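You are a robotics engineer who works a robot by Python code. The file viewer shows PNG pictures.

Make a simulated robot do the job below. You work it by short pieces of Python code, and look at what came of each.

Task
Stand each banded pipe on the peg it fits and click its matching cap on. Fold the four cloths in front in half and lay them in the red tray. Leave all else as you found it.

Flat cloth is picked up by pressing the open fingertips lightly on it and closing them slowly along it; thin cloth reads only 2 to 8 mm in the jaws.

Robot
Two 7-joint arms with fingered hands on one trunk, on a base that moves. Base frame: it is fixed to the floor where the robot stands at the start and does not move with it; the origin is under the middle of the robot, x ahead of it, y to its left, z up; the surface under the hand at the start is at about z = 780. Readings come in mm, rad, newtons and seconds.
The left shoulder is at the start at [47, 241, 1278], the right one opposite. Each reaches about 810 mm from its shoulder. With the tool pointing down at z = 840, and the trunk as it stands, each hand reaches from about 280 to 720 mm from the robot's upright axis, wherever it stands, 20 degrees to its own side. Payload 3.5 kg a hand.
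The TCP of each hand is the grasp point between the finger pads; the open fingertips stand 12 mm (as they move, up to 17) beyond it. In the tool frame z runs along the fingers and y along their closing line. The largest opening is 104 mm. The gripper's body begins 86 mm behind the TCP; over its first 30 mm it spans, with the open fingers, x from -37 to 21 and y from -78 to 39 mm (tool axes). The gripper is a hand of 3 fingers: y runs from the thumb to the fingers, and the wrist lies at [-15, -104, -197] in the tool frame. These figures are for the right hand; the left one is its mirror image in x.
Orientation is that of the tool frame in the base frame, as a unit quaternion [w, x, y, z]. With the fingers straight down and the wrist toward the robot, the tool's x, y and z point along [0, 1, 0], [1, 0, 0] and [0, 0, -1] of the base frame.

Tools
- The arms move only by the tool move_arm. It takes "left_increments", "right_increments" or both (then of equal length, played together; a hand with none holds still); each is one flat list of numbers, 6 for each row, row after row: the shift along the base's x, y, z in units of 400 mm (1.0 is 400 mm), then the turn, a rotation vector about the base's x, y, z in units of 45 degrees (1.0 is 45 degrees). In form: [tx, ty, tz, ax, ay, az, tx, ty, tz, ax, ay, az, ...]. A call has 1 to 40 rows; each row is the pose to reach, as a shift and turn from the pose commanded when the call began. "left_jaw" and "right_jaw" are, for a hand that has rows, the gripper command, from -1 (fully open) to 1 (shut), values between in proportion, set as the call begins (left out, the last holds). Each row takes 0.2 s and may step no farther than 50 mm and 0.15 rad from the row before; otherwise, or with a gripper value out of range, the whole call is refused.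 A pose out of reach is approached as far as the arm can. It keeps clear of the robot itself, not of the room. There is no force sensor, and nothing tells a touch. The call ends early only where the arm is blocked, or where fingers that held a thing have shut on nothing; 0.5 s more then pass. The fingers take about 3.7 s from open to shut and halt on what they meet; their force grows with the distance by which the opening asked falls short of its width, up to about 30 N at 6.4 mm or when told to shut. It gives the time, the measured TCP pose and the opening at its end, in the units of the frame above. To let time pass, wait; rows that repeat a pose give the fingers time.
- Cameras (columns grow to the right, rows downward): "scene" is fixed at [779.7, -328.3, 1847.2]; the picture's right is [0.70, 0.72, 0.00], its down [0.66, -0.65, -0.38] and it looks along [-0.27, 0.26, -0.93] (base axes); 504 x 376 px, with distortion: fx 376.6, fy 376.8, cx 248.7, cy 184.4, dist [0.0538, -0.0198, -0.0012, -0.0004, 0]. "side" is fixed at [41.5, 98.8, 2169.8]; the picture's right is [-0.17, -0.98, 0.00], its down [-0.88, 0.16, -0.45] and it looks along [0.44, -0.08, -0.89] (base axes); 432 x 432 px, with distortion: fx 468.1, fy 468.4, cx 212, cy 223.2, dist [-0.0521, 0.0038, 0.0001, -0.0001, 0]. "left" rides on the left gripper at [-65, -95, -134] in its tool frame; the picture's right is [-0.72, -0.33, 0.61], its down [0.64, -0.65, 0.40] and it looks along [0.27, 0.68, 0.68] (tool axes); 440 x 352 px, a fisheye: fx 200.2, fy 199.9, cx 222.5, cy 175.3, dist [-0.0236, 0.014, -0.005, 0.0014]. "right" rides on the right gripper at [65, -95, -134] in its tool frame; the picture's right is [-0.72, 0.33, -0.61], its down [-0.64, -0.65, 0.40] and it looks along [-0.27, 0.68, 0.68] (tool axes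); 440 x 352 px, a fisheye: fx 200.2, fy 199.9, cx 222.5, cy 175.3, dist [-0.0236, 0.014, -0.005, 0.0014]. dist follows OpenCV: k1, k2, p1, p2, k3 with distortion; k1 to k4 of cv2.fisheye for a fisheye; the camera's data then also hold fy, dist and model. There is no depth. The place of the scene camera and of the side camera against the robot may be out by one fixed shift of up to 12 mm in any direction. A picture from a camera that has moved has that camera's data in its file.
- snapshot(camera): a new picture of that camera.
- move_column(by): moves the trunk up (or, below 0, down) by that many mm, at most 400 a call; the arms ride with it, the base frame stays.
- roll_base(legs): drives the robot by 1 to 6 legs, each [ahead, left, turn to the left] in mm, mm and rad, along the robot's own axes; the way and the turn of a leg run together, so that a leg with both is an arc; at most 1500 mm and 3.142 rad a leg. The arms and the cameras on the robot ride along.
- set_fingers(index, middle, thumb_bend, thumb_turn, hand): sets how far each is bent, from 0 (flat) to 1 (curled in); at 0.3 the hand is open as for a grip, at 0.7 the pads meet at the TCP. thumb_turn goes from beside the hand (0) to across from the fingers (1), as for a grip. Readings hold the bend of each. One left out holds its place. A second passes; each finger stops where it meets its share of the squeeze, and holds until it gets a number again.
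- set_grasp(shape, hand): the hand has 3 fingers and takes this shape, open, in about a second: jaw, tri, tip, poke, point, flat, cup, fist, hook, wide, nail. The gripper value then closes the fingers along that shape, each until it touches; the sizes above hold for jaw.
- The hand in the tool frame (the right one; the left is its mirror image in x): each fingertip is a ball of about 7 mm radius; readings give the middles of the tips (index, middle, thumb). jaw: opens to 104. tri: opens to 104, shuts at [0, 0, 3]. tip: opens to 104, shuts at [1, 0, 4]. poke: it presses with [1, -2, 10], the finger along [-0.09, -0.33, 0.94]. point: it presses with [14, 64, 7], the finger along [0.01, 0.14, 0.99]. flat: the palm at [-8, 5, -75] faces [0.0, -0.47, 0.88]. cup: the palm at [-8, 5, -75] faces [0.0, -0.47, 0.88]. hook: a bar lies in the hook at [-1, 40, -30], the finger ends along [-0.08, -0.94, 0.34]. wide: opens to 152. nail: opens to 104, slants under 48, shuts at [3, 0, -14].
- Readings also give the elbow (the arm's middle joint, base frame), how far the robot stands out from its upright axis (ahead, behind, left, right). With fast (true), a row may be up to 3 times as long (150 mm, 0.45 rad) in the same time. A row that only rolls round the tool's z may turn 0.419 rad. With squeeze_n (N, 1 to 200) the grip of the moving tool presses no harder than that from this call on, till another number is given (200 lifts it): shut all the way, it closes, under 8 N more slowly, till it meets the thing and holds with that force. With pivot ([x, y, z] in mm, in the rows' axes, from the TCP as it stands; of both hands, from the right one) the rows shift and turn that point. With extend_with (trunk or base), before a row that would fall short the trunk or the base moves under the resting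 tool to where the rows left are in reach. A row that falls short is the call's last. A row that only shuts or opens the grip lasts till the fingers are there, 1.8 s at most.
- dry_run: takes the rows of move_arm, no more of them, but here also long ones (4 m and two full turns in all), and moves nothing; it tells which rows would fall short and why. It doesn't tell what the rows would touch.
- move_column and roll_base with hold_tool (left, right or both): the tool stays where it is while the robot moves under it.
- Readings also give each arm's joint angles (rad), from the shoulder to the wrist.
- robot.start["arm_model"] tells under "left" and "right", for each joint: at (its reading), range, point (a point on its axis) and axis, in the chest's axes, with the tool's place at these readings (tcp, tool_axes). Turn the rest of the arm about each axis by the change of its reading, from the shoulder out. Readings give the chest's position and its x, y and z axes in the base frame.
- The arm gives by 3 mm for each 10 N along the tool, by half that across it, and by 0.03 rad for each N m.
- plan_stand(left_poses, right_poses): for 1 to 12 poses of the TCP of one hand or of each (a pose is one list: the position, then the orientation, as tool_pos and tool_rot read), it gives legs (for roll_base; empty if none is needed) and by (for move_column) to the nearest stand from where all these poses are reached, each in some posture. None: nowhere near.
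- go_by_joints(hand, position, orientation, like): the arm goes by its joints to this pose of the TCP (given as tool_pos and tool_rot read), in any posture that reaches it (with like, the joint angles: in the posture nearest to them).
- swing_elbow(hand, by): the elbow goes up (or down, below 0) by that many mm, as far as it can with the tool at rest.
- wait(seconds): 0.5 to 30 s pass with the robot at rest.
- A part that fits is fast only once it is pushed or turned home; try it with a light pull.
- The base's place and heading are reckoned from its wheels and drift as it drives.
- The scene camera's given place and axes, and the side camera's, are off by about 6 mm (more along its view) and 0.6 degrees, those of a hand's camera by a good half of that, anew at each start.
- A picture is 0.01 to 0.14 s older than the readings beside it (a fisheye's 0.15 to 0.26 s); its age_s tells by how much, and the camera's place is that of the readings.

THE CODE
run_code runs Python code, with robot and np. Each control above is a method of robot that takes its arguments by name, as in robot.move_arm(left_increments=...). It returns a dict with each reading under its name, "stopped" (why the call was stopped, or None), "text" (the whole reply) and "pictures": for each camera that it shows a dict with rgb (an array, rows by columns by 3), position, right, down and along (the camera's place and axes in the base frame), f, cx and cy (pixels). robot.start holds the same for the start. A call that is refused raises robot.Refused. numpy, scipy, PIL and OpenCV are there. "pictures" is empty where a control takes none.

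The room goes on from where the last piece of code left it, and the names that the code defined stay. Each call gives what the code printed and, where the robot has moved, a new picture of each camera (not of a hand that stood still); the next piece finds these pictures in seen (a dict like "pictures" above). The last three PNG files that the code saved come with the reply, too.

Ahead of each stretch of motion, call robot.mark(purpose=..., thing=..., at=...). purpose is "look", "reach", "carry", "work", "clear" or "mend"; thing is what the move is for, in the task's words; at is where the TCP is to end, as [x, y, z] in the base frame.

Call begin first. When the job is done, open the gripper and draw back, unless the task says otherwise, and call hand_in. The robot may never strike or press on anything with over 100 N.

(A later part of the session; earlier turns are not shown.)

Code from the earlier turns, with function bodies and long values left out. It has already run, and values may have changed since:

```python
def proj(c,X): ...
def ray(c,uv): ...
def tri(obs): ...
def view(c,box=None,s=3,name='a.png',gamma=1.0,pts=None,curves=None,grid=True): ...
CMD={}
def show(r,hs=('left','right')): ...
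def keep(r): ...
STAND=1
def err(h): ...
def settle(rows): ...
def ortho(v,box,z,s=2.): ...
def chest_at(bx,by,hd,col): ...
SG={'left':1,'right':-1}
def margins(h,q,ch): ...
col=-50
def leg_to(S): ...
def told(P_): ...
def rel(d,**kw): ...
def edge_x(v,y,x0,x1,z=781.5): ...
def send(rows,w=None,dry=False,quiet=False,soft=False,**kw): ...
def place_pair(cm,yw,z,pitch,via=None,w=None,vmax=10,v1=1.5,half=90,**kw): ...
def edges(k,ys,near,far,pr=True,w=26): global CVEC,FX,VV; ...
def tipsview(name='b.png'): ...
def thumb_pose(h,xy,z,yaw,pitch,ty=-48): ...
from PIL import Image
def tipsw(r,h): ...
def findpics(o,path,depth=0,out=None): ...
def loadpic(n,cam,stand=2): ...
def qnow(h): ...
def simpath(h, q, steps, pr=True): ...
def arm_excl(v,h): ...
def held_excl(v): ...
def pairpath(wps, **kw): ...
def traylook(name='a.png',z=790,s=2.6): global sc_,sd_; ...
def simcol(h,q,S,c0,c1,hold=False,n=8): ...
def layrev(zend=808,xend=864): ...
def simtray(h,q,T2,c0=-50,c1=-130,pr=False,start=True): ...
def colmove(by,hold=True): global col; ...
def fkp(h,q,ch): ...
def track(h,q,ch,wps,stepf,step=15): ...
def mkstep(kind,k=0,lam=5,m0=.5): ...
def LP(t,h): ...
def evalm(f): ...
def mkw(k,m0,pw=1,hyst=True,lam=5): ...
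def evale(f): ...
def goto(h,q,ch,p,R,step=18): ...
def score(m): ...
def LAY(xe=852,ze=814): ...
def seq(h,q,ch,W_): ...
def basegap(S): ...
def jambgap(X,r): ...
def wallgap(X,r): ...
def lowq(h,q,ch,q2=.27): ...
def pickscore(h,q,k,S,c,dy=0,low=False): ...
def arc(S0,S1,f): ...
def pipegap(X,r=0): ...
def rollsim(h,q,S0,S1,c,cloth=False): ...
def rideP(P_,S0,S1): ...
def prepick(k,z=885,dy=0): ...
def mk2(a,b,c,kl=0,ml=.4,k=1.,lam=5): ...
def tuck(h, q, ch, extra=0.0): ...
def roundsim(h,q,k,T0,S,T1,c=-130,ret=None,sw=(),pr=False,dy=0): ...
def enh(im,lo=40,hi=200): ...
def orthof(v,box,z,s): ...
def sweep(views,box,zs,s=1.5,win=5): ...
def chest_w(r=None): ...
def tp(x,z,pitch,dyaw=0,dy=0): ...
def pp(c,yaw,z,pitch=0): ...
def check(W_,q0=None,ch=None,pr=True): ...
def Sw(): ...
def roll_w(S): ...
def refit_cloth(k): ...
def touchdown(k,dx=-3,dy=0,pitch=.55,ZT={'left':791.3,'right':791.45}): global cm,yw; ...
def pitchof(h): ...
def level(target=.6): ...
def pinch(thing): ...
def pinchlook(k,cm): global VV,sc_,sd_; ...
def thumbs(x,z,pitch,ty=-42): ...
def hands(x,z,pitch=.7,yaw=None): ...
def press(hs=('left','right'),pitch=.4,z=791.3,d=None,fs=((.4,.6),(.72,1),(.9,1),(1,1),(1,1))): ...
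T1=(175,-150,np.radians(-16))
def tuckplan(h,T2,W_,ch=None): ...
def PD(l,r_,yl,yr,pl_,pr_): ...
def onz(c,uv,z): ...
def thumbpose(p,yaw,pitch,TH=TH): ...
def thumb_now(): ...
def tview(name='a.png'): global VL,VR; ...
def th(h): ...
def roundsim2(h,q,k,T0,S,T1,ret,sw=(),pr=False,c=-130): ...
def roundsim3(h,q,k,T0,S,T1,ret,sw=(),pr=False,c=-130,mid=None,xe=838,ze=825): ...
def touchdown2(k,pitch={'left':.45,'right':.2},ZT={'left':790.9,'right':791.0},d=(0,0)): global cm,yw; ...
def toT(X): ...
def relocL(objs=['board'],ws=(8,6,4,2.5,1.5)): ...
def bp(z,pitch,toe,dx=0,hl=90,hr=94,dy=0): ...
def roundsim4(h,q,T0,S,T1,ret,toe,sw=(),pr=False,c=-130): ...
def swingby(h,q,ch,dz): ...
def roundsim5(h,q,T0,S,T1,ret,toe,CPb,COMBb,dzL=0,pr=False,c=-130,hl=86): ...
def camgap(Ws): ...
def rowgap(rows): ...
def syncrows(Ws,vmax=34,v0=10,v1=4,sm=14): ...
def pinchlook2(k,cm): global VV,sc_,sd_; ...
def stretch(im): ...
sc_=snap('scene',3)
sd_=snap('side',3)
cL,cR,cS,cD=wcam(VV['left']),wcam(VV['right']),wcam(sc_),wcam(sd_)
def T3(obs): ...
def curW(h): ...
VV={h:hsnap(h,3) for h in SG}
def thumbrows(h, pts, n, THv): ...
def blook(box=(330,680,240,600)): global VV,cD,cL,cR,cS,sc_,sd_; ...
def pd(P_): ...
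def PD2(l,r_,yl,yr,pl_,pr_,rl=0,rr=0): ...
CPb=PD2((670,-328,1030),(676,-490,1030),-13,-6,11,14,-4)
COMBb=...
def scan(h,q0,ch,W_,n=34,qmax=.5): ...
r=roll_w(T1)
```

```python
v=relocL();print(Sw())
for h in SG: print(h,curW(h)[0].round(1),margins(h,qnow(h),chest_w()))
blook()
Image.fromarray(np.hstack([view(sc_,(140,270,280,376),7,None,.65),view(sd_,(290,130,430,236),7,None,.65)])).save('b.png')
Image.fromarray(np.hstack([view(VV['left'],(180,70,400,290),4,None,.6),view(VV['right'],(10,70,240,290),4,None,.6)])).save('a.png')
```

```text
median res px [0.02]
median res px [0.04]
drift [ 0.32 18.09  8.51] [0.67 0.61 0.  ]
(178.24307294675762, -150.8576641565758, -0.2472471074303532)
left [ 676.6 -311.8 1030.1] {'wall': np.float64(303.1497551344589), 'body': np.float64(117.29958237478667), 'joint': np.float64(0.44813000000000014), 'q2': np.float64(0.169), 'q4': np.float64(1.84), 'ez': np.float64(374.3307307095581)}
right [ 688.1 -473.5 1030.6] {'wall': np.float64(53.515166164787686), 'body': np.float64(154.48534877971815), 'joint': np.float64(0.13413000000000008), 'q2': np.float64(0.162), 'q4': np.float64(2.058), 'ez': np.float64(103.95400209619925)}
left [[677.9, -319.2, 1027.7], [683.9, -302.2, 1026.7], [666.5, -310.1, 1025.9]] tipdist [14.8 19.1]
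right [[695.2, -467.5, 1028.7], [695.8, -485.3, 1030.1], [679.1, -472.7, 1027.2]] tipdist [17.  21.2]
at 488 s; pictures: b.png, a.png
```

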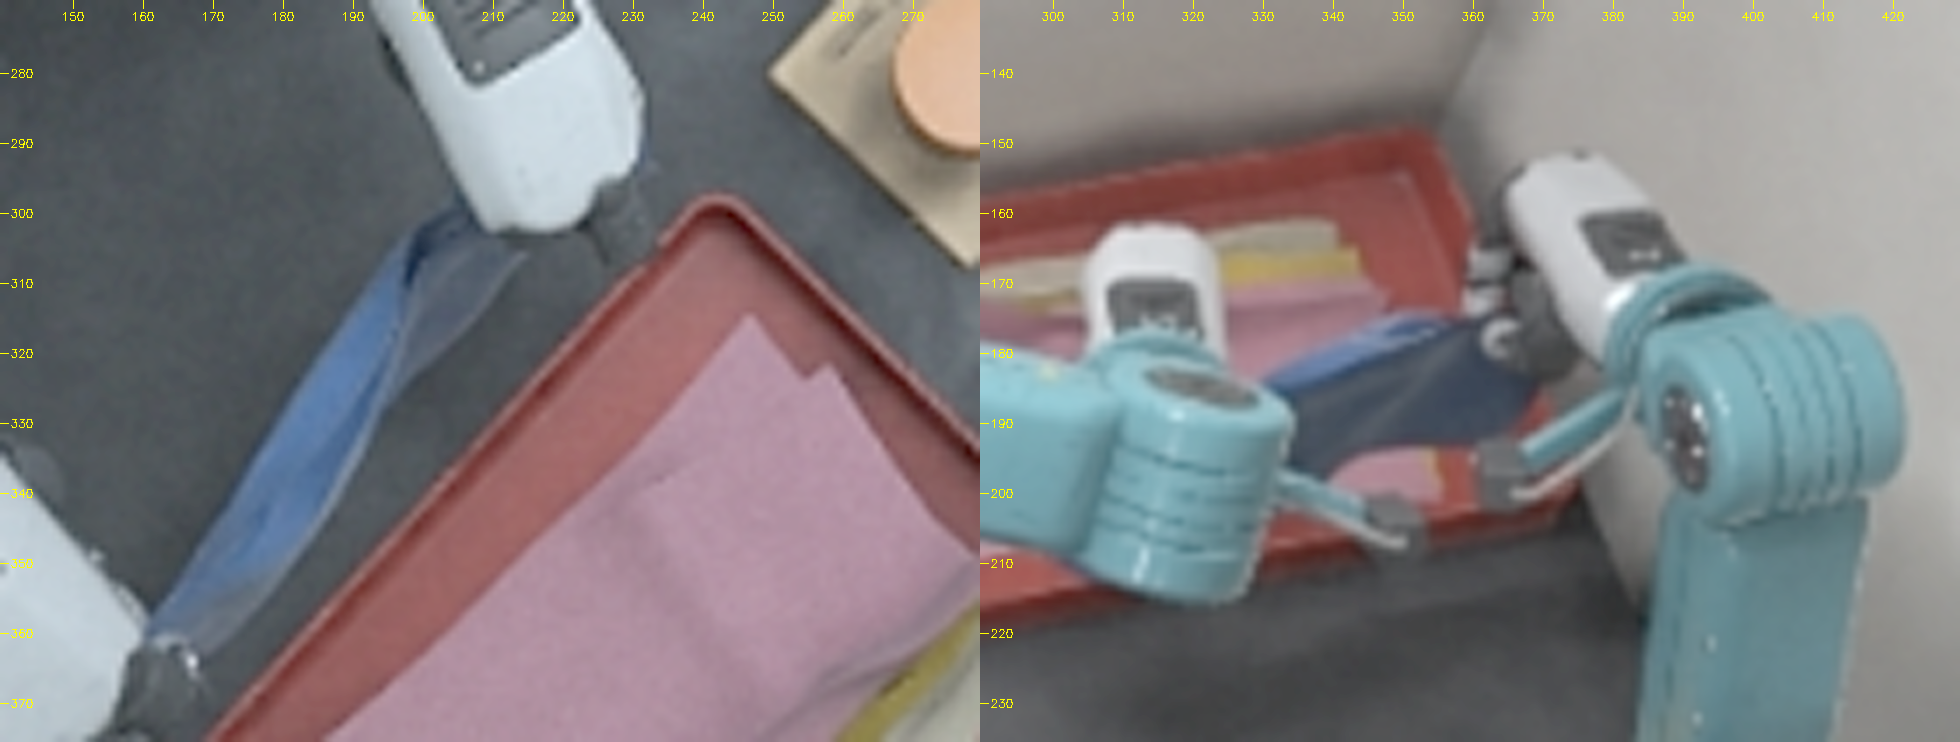

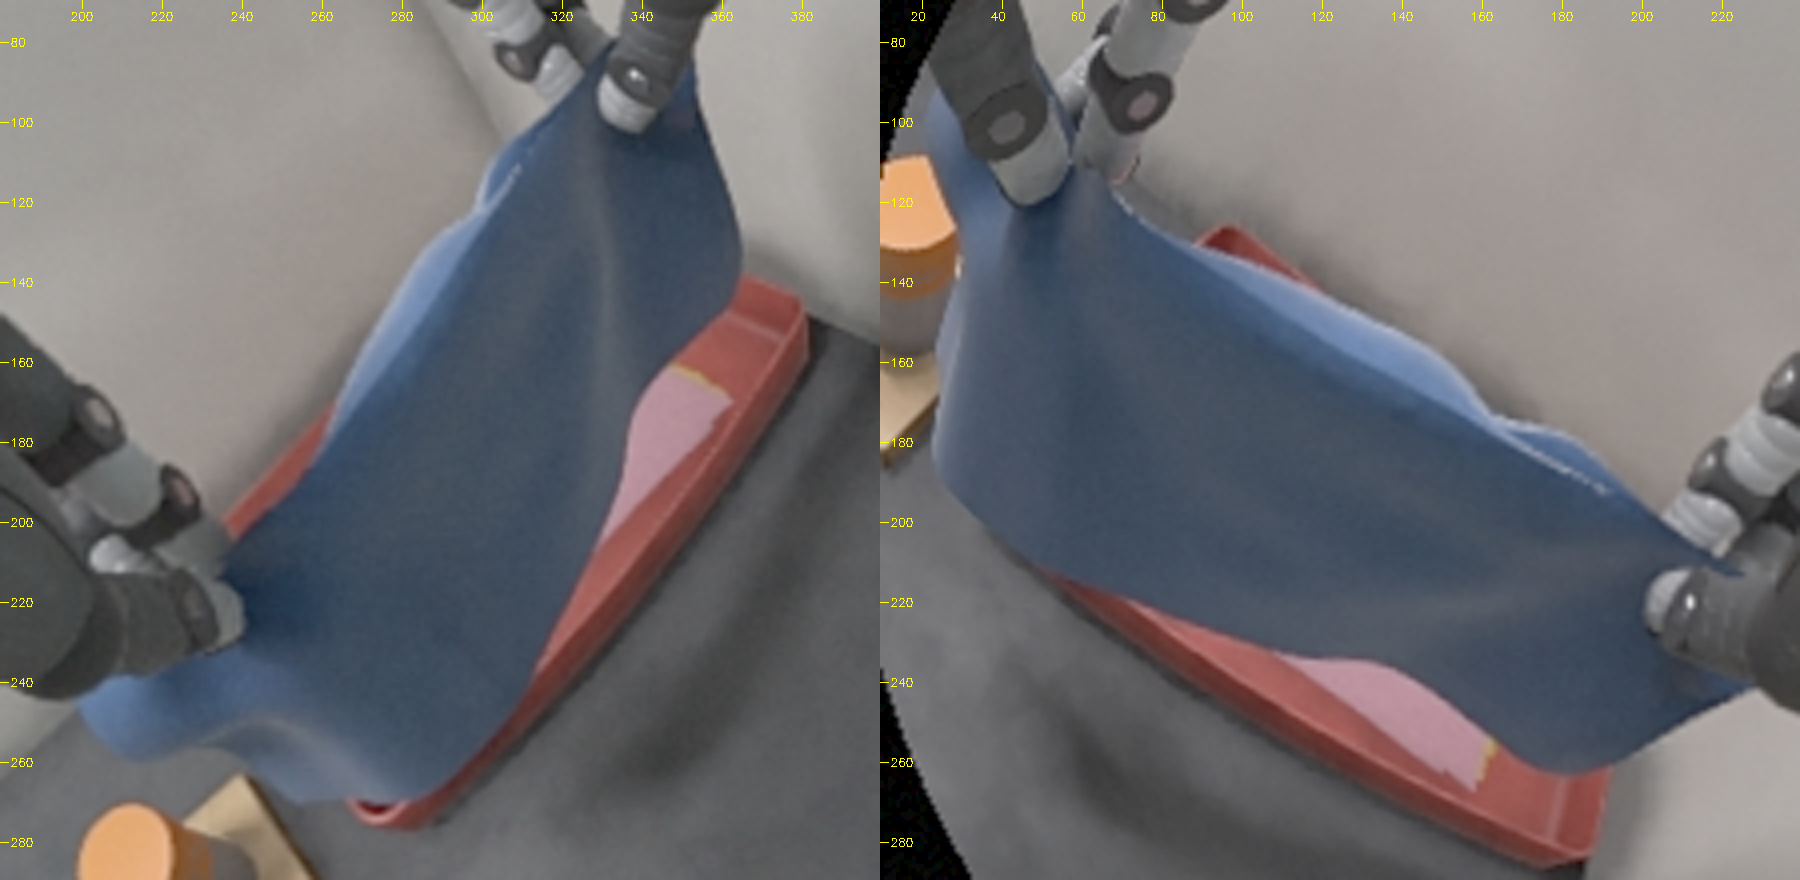

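```python
def onx(c,uv,x):
    d=ray(c,uv)[0];return c['position']+d*(x-c['position'][0])/d[0]
def curve_tri(cA,ptsA,cB,ptsB):
    B=np.array(ptsB,float);s=np.r_[0,np.cumsum(np.linalg.norm(np.diff(B,axis=0),axis=1))];u=np.linspace(0,s[-1],200);Bd=np.c_[np.interp(u,s,B[:,0]),np.interp(u,s,B[:,1])]
    for a in ptsA:
        best_=None
        for b in Bd:
            X=tri([(cA,a),(cB,b)]);e=np.linalg.norm(proj(cA,X[None])[0]-a)+np.linalg.norm(proj(cB,X[None])[0]-b)
            if best_ is None or e<best_[0]: best_=(e,X,b)
        print(a,round(best_[0],1),best_[1].round(),best_[2].round())
Le=[(255,270),(285,269),(305,250),(320,225),(333,195),(338,172),(348,160),(362,147),(365,135),(360,115),(353,88)]
Re=[(27,140),(23,185),(40,205),(80,222),(112,233),(135,236),(155,248),(175,262),(195,260),(210,250),(226,241)]
Se=[(337,198),(341,194.5),(348,193.3),(358,193),(364,191),(369,185)]
print('L-side');curve_tri(cL,Le[3:],cD,Se)
print('R-side');curve_tri(cR,Re[3:],cD,Se)
print('L-R');curve_tri(cL,Le,cR,Re)
for p in Le: print(p,onx(cL,p,672).round(),onx(cL,p,685).round())
```

```text
L-side
(320, 225) 23.2 [ 591. -353. 1077.] [337. 198.]
(333, 195) 4.7 [ 662. -405.  947.] [337. 198.]
(338, 172) 0.1 [ 693. -444.  916.] [343. 194.]
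(348, 160) 0.1 [ 690. -467.  918.] [351. 193.]
(362, 147) 0.0 [ 730. -547.  842.] [364. 191.]
(365, 135) 0.8 [ 675. -496.  948.] [364. 191.]
(360, 115) 0.0 [ 615. -425. 1060.] [358. 193.]
(353, 88) 0.0 [ 595. -401. 1100.] [357. 193.]
R-side
(80, 222) 8.7 [ 634. -386.  999.] [337. 198.]
(112, 233) 2.5 [ 674. -415.  926.] [337. 198.]
(135, 236) 0.0 [ 700. -445.  901.] [342. 194.]
(155, 248) 0.0 [ 645. -445. 1002.] [356. 193.]
(175, 262) 0.1 [ 739. -548.  823.] [362. 192.]
(195, 260) 0.8 [ 722. -547.  893.] [369. 185.]
(210, 250) 0.0 [ 631. -458. 1058.] [367. 187.]
(226, 241) 0.1 [ 612. -440. 1093.] [367. 187.]
L-R
(255, 270) 0.6 [ 675. -271.  917.] [ 25. 159.]
(285, 269) 0.0 [ 651. -303.  911.] [ 28. 191.]
(305, 250) 0.4 [ 638. -338.  944.] [ 41. 205.]
(320, 225) 1.2 [ 614. -361. 1012.] [ 41. 205.]
(333, 195) 0.0 [ 609. -377. 1037.] [ 56. 212.]
(338, 172) 0.1 [ 592. -375. 1076.] [ 28. 191.]
(348, 160) 0.0 [ 592. -383. 1076.] [ 43. 206.]
(362, 147) 0.6 [ 705. -518.  886.] [175. 262.]
(365, 135) 0.1 [ 660. -479.  971.] [175. 262.]
(360, 115) 0.1 [ 690. -514.  963.] [202. 255.]
(353, 88) 0.1 [ 672. -495. 1022.] [224. 242.]
(255, 270) [ 672. -273.  924.] [ 685. -266.  900.]
(285, 269) [ 672. -294.  862.] [ 685. -288.  832.]
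(305, 250) [ 672. -335.  865.] [ 685. -334.  835.]
(320, 225) [ 672. -374.  890.] [ 685. -377.  863.]
(333, 195) [ 672. -411.  921.] [ 685. -418.  897.]
(338, 172) [ 672. -430.  949.] [ 685. -439.  928.]
(348, 160) [ 672. -451.  948.] [ 685. -462.  927.]
(362, 147) [ 672. -482.  940.] [ 685. -497.  918.]
(365, 135) [ 672. -494.  951.] [ 685. -509.  931.]
(360, 115) [ 672. -493.  986.] [ 685. -509.  969.]
(353, 88) [ 672. -494. 1023.] [ 685. -510. 1010.]
at 488 s; pictures: none, as the robot has not moved
```

```python
for p in [(215,306),(205,316),(196,325),(190,337),(180,350),(169,362)]: print(p,onz(cS,p,915).round(),onz(cS,p,1000).round())
COMBb=[PD2((664,-331,950),(672,-493,950),-13,-5,9,10,-4),PD2((663,-332,912),(672,-494,912),-13,-5,8,8,-4),PD2((695,-332,893),(700,-494,893),-12,-3,8,9,-4),PD2((737,-332,878),(737,-494,878),-10,-1,9,10,-3),PD2((790,-332,860),(790,-494,860),-9,0,11,11,-3),PD2((822,-332,848),(822,-494,848),-9,0,12,12,-3)]
check(COMBb);print(camgap(COMBb))
```

```text
(215, 306) [ 673. -326.  915.] [ 683. -326. 1000.]
(205, 316) [ 673. -358.  915.] [ 683. -354. 1000.]
(196, 325) [ 673. -385.  915.] [ 683. -380. 1000.]
(190, 337) [ 682. -412.  915.] [ 691. -403. 1000.]
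(180, 350) [ 687. -445.  915.] [ 695. -434. 1000.]
(169, 362) [ 688. -478.  915.] [ 696. -463. 1000.]
  chk left 40 {'wall': 269.99, 'body': 152.17, 'joint': 0.41, 'q2': 0.01, 'q4': 1.12, 'ez': 262.15} q [ 1.65  0.01 -1.89  1.12  0.69 -1.05  1.63]
  chk right 32 {'wall': 36.86, 'body': 152.01, 'joint': 0.28, 'q2': 0.27, 'q4': 2.07, 'ez': 67.62} q [ 0.93  0.18 -0.31  1.24  0.36 -1.07  0.  ]
[[60, 60, 61, 61, 62, 62, 63, 63], [63, 63, 64, 64, 64, 64, 64, 64], [64, 64, 64, 63, 63, 63, 63, 63], [63, 62, 62, 61, 60, 60, 59, 59], [59, 59, 59, 59, 59, 59, 59, 59], [59, 59, 59, 59, 59, 59, 59, 59]]
at 488 s; pictures: none, as the robot has not moved
```

```python
COMBb=[PD2((668,-330,950),(676,-492,950),-13,-5,9,10,-4),PD2((668,-332,912),(676,-494,912),-13,-5,8,8,-4),PD2((697,-332,893),(702,-494,893),-12,-3,8,9,-4),PD2((737,-332,878),(739,-494,878),-10,-1,9,10,-3),PD2((790,-332,861),(791,-494,861),-9,0,11,11,-3),PD2((812,-332,853),(813,-494,853),-9,0,12,12,-3)]
rows=syncrows(COMBb,vmax=15,v0=8,v1=4);print(min(rowgap(rows)),len(rows['left']))
robot.mark(purpose='carry',thing='blue cloth',at=[float(x) for x in told(COMBb[-1]['right'])[0]])
r=send(rows,soft=True)
def tl():
    blook()
    Image.fromarray(np.hstack([ortho(v,(670,900,-580,-240),800,2.4) for v in (VV['left'],VV['right'])])).save('b.png')
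    Image.fromarray(np.hstack([ortho(v,(670,930,-580,-240),800,2.4) for v in (sc_,sd_)])).save('c.png')
tl()
for h in SG: print(margins(h,qnow(h),chest_w()))
```

```text
59 20
left [ 808.4 -351.3  853.2] ypr [-9.41 11.89 -2.86] w 0.0 elb [605.0, -45.0, 1109.0] q [ 1.65  0.03 -1.87  1.19  0.68 -1.1   1.65] tips [[-6.8, 2.2, 3.3], [11.1, 4.5, 3.6], [-0.1, -10.9, 2.2]]
right [ 807.8 -514.   853.1] ypr [-0.5  12.1   0.13] w 8.8 elb [396.0, -528.0, 946.0] q [ 0.92  0.23 -0.36  1.31  0.39 -1.09  0.06] tips [[6.5, 6.0, 3.4], [-11.2, 8.2, 2.6], [0.2, -9.6, 1.1]]
t 492.6 base [176.7, -164.8, -0.256] chest [239.4, -178.2, 1149.4] out [740.0, 240.0, 300.0, 360.0]
  err left [-0.29 -0.27  0.2 ] [0.15 0.09 0.1 ]
  err right [-0.51 -0.97  0.1 ] [ 0.13 -0.1   0.01]
left [[813.4, -339.6, 850.8], [818.6, -322.3, 850.1], [801.6, -330.9, 848.8]] tipdist [14.8 19.1]
right [[819.1, -488.5, 851.0], [821.1, -506.2, 852.3], [803.3, -494.8, 850.0]] tipdist [17.  21.2]
{'wall': np.float64(269.78870703612574), 'body': np.float64(154.86764754058933), 'joint': np.float64(0.42943000000000003), 'q2': np.float64(0.028), 'q4': np.float64(1.187), 'ez': np.float64(263.53002897600413)}
{'wall': np.float64(41.52885391663423), 'body': np.float64(160.44397735129849), 'joint': np.float64(0.62843), 'q2': np.float64(0.227), 'q4': np.float64(1.311), 'ez': np.float64(100.70656513604831)}
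at 493 s; pictures: scene, right, left, side, a.png, b.png, c.png
```

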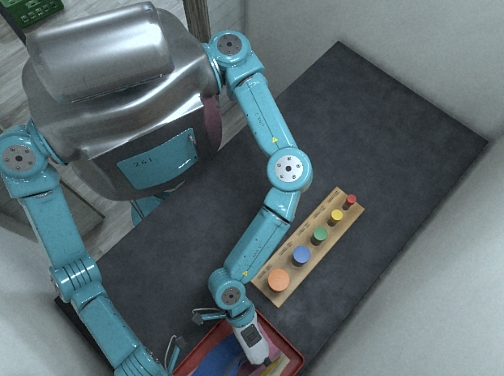

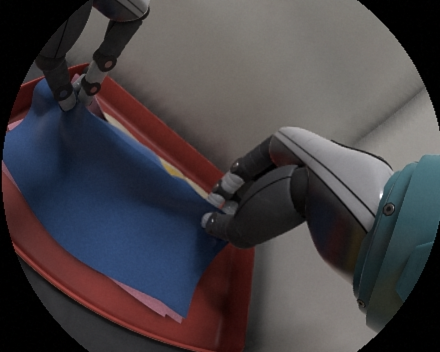

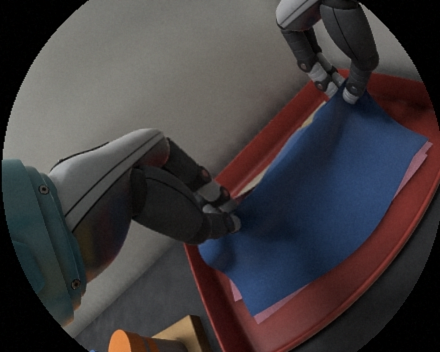

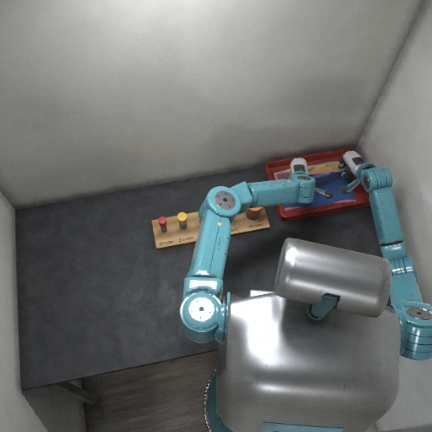

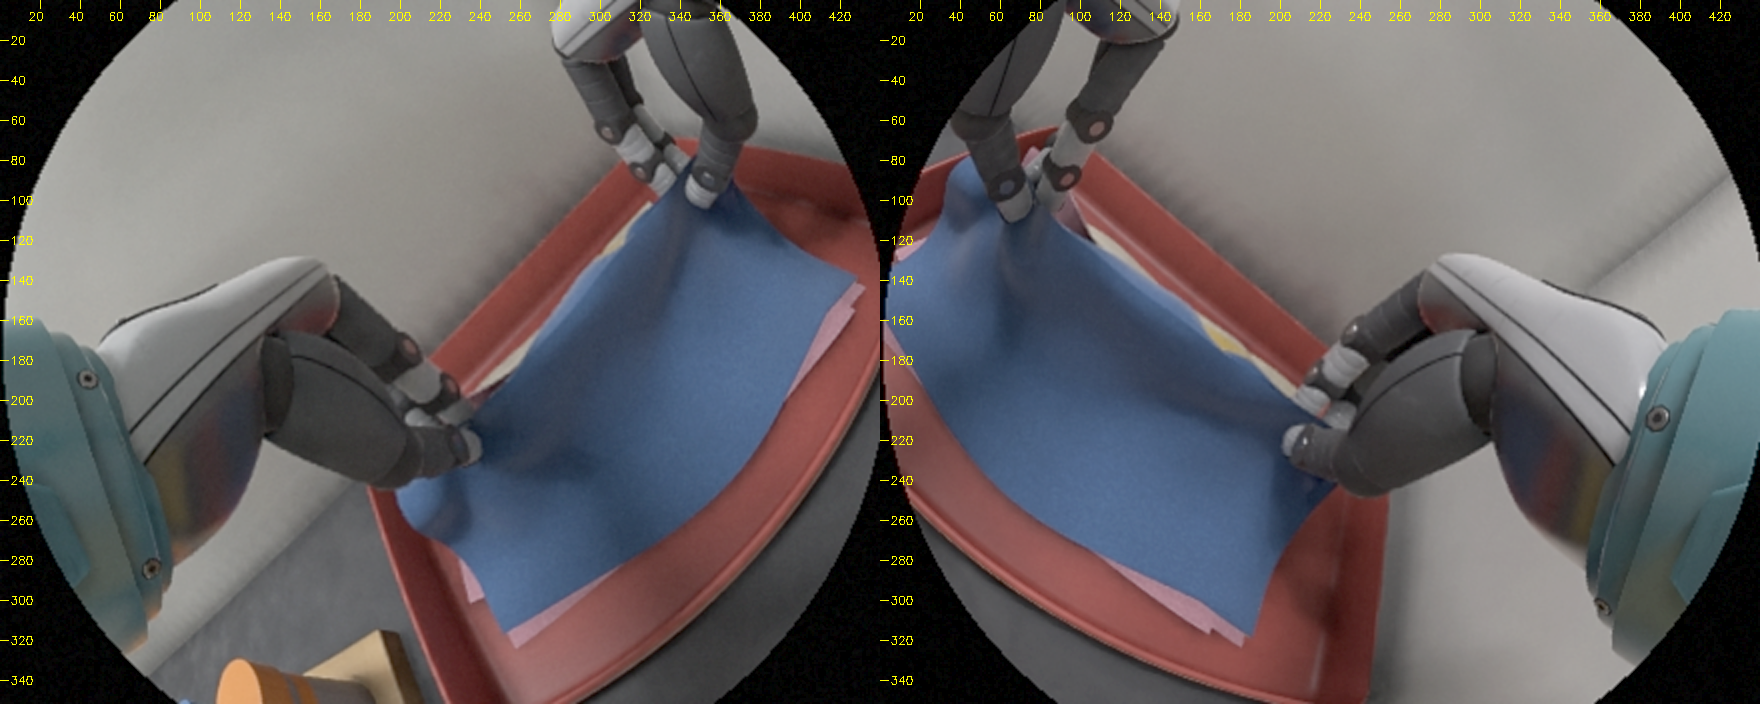

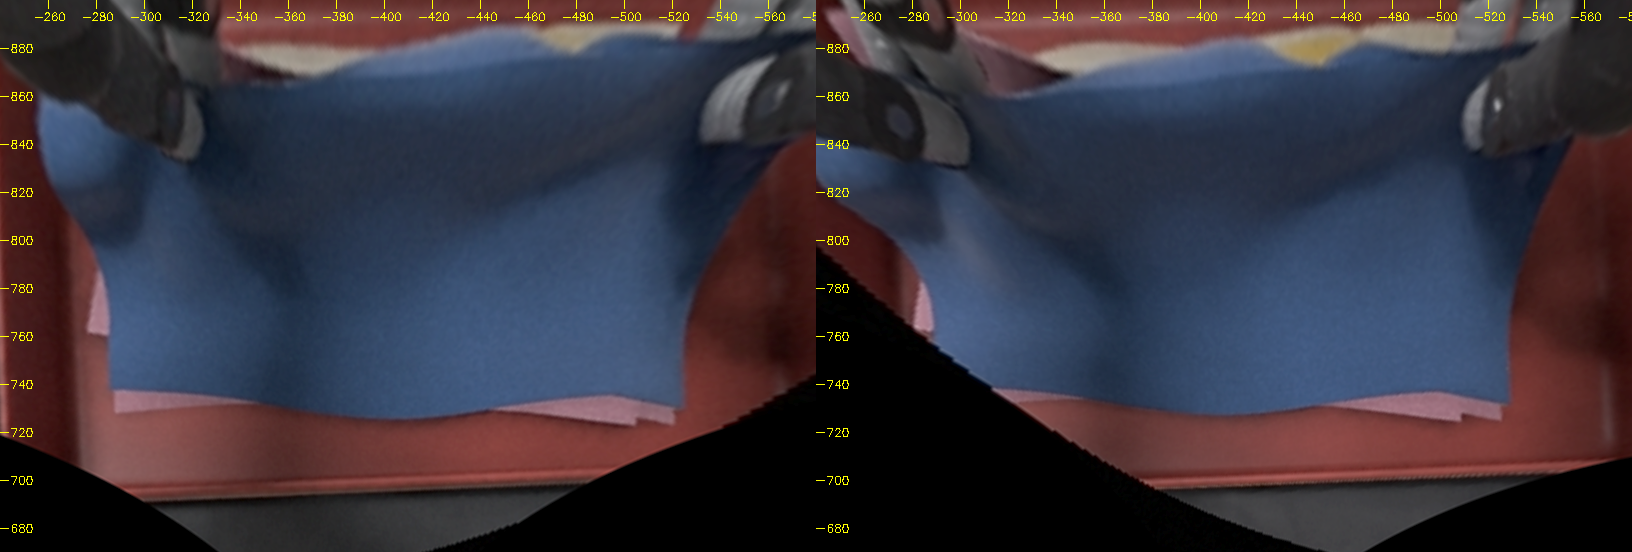

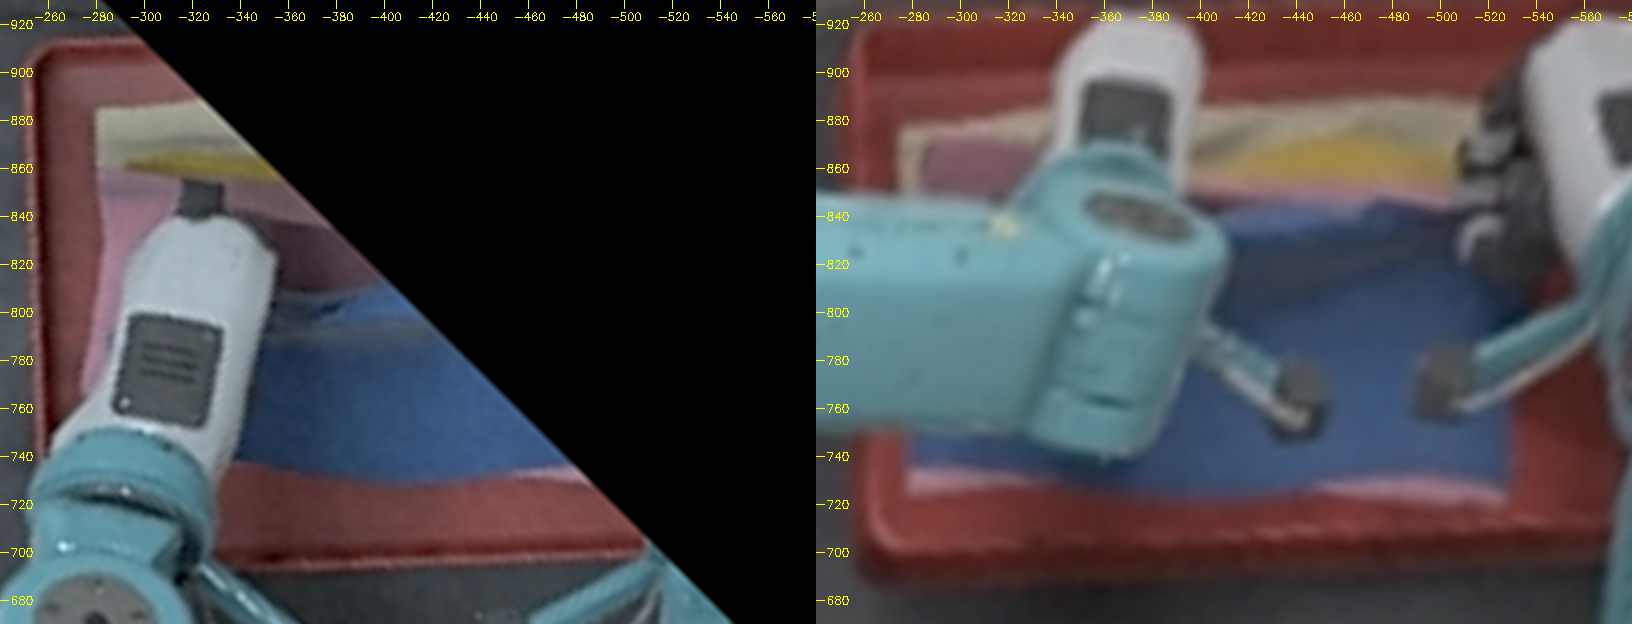

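```python
E1=PD2((823,-332,843),(824,-494,845),-9,0,13,13,-3)
robot.mark(purpose='carry',thing='blue cloth',at=[float(x) for x in told(E1['right'])[0]])
r=send(syncrows([E1],vmax=6,v0=4,v1=3),soft=True,quiet=True)
E2=PD2((838,-332,843),(839,-494,846),-9,0,13,13,-3)
rows=syncrows([E2],vmax=2.2,v0=1,v1=2);print(len(rows['left']))
robot.mark(purpose='clear',thing='blue cloth',at=[float(x) for x in told(E2['right'])[0]])
r=send(rows,{h:32 for h in SG},soft=True)
tl()
```

```text
7
left [ 834.5 -351.7  842.8] ypr [-9.47 12.87 -2.94] w 30.1 elb [600.0, -55.0, 1101.0] q [ 1.63 -0.01 -1.89  1.04  0.68 -0.99  1.61] tips [[-5.5, 22.9, 3.6], [10.9, 23.2, 4.1], [-0.1, -23.4, 3.6]]
right [ 834.7 -514.4  846.5] ypr [-0.5  12.82  0.06] w 31.0 elb [414.0, -526.0, 965.0] q [ 1.01  0.21 -0.43  1.13  0.43 -0.98  0.06] tips [[5.9, 22.9, 3.5], [-11.2, 22.7, 3.8], [0.2, -23.5, 3.1]]
t 495.6 base [176.7, -164.8, -0.256] chest [239.4, -178.2, 1149.7] out [780.0, 240.0, 300.0, 360.0]
  err left [-0.19 -0.45 -0.2 ] [0.08 0.12 0.03]
  err right [ 0.39 -1.15  0.5 ] [0.06 0.18 0.  ]
left [[859.7, -341.7, 844.7], [862.8, -325.6, 843.4], [816.0, -329.3, 834.1]] tipdist [46.6 47.9]
right [[862.5, -489.2, 848.2], [862.4, -506.3, 847.8], [817.2, -494.9, 838.3]] tipdist [46.8 47.6]
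at 496 s; pictures: scene, right, left, side, a.png, b.png, c.png
```

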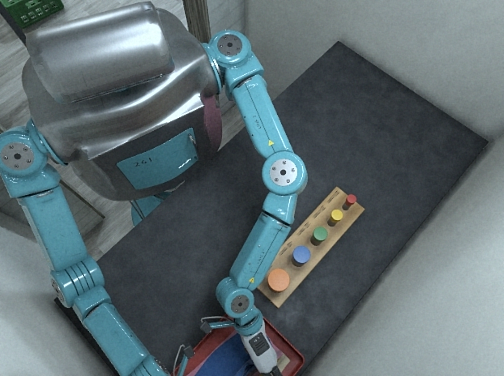

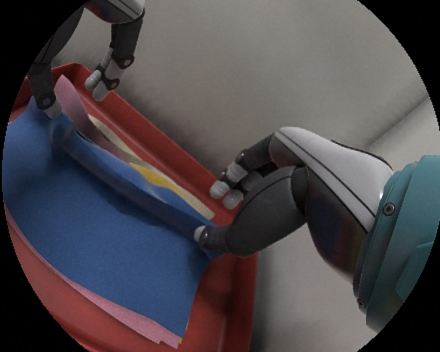

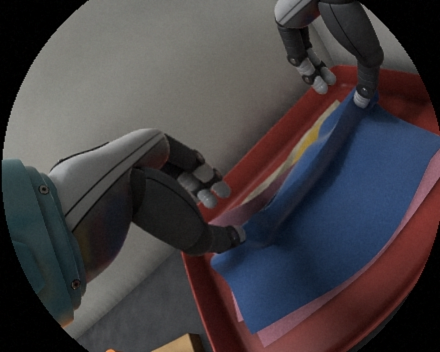

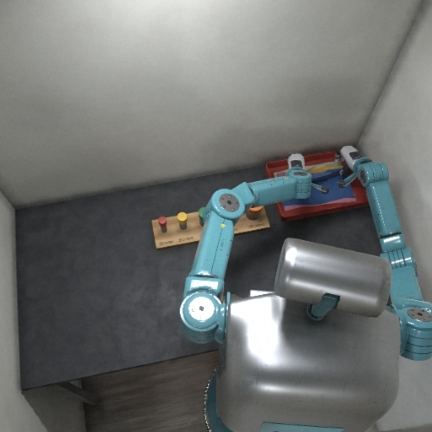

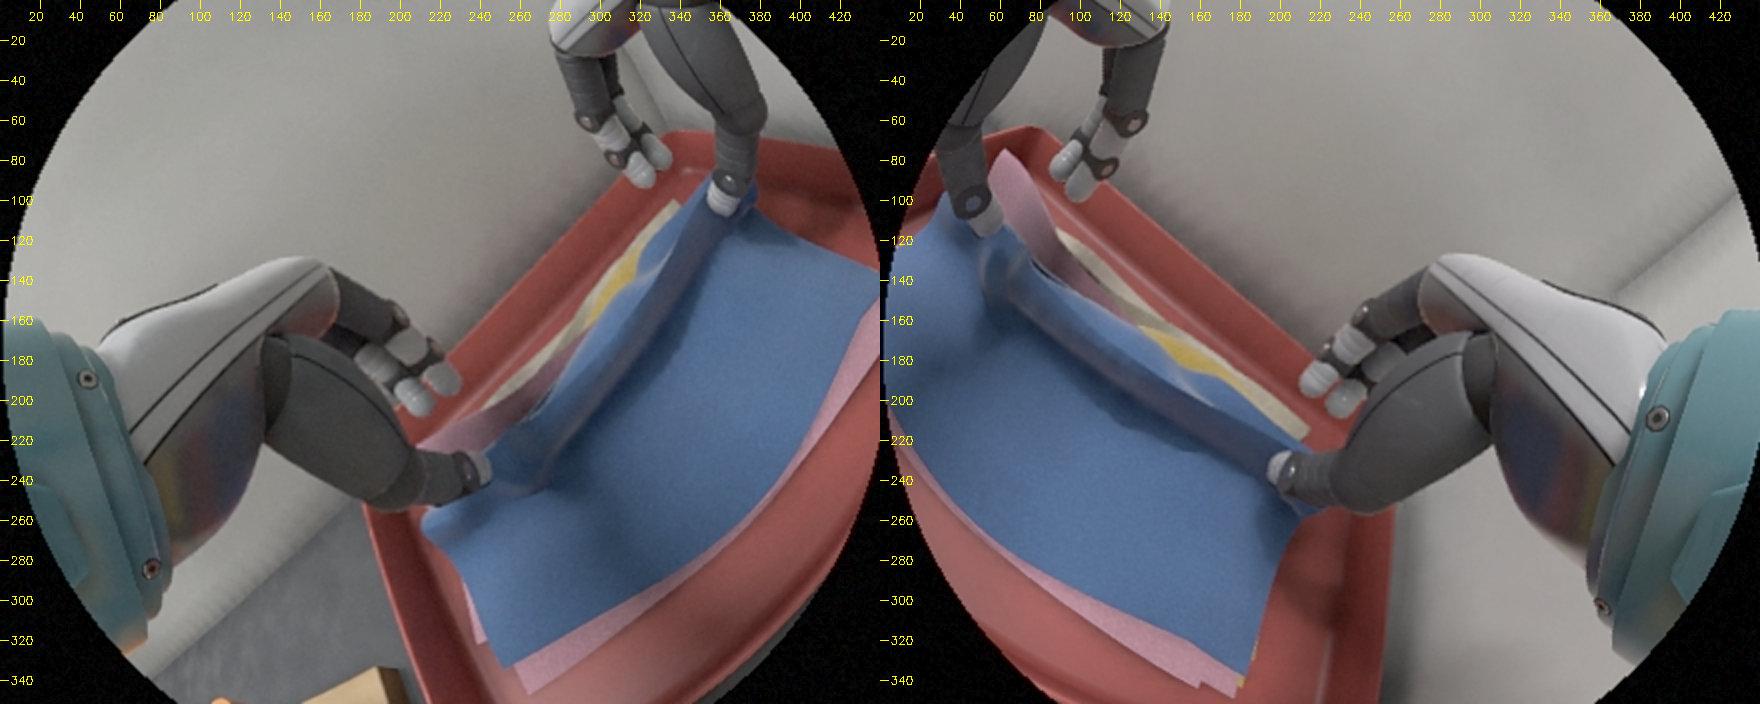

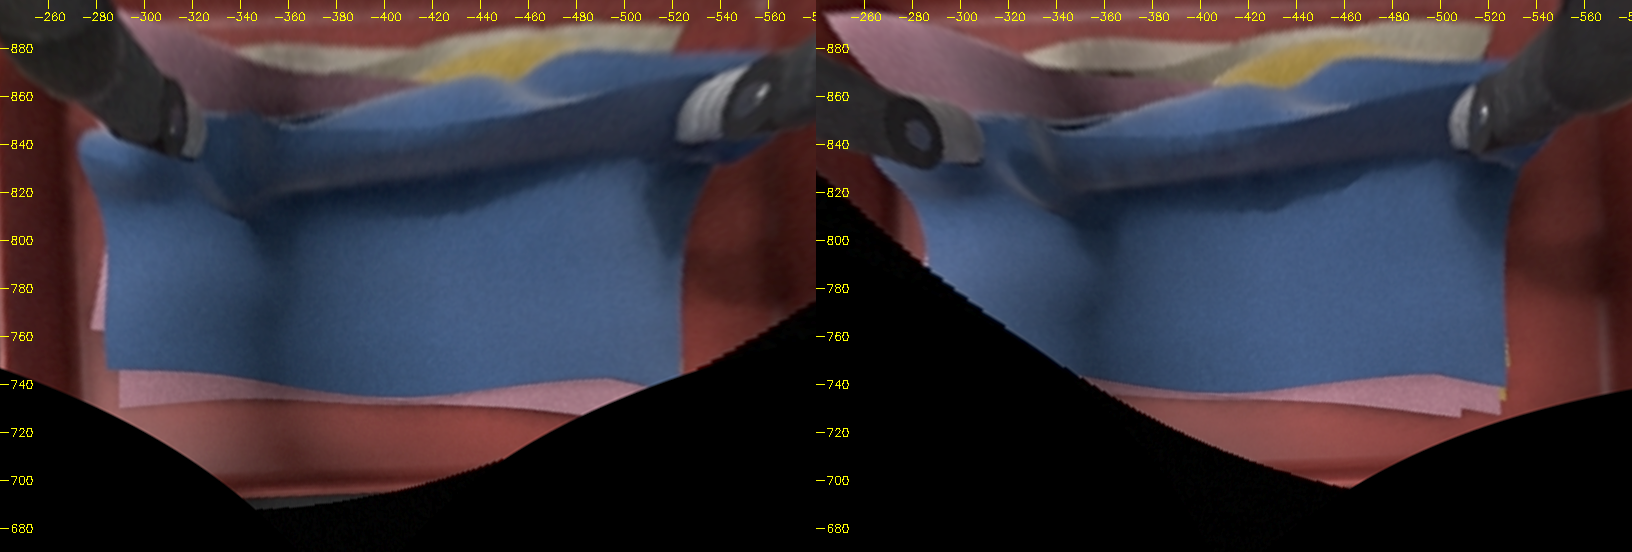

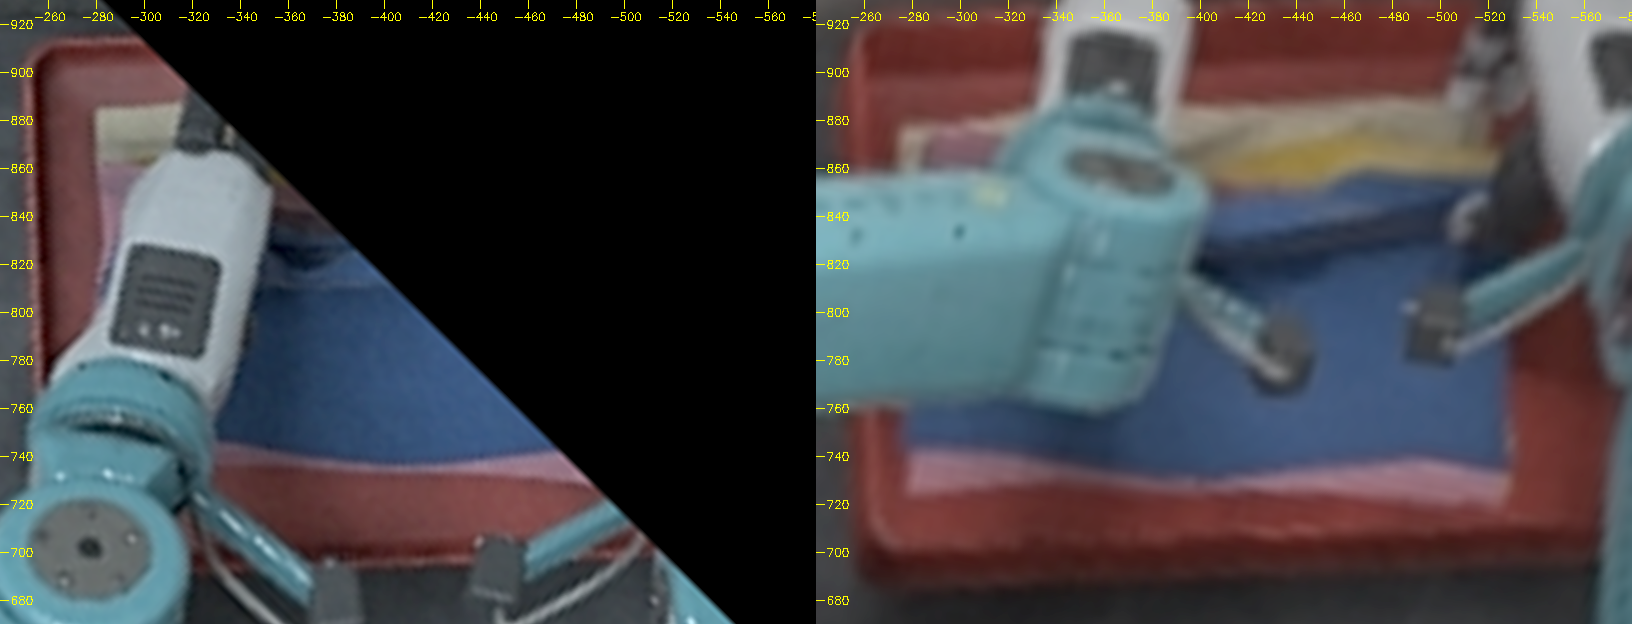

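```python
U1=PD2((832,-326,868),(834,-496,870),-9,-1,12,12,-3)
U2=PD2((790,-300,915),(800,-490,915),-8,-6,10,12,-2)
print(camgap([U1,U2]));check([U1,U2])
robot.mark(purpose='clear',thing='blue cloth',at=[float(x) for x in told(U2['right'])[0]])
r=send(settle(syncrows([U1,U2],vmax=20,v0=7,v1=5)),soft=True)
tl()
```

```text
[[60, 61, 62, 62, 63, 64, 65, 66], [66, 67, 68, 68, 69, 71, 72, 73]]
  chk left 47 {'wall': 275.6, 'body': 155.71, 'joint': 0.44, 'q2': 0.04, 'q4': 1.14, 'ez': 273.75} q [ 1.8   0.16 -1.83  1.46  0.8  -1.25  1.65]
  chk right 25 {'wall': 30.49, 'body': 171.65, 'joint': 0.66, 'q2': 0.26, 'q4': 1.48, 'ez': 115.47} q [ 0.98  0.26 -0.41  1.48  0.33 -1.3   0.26]
left [ 787.1 -318.9  914.9] ypr [-8.45 10.24 -2.02] w 30.1 elb [617.0, -7.0, 1155.0] q [ 1.8   0.16 -1.83  1.46  0.79 -1.25  1.66] tips [[-5.5, 22.9, 3.6], [10.9, 23.2, 4.1], [-0.1, -23.4, 3.6]]
right [ 795.7 -509.3  914.7] ypr [-6.52 12.12 -0.04] w 31.1 elb [403.0, -538.0, 960.0] q [ 0.98  0.26 -0.41  1.48  0.32 -1.3   0.26] tips [[5.9, 22.9, 3.5], [-11.2, 22.7, 3.8], [0.2, -23.5, 3.1]]
t 497.8 base [176.7, -164.8, -0.256] chest [239.2, -178.1, 1150.2] out [740.0, 240.0, 330.0, 370.0]
  err left [ 0.13 -0.06 -0.1 ] [-0.05 -0.24  0.03]
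  err right [ 0.35 -0.38 -0.3 ] [-0.05 -0.11 -0.04]
left [[812.3, -308.8, 915.6], [815.0, -292.7, 914.6], [767.9, -297.2, 907.2]] tipdist [46.6 47.9]
right [[824.0, -486.9, 916.1], [822.0, -503.9, 915.8], [778.2, -487.8, 906.7]] tipdist [46.8 47.6]
at 498 s; pictures: scene, right, left, side, a.png, b.png, c.png
```

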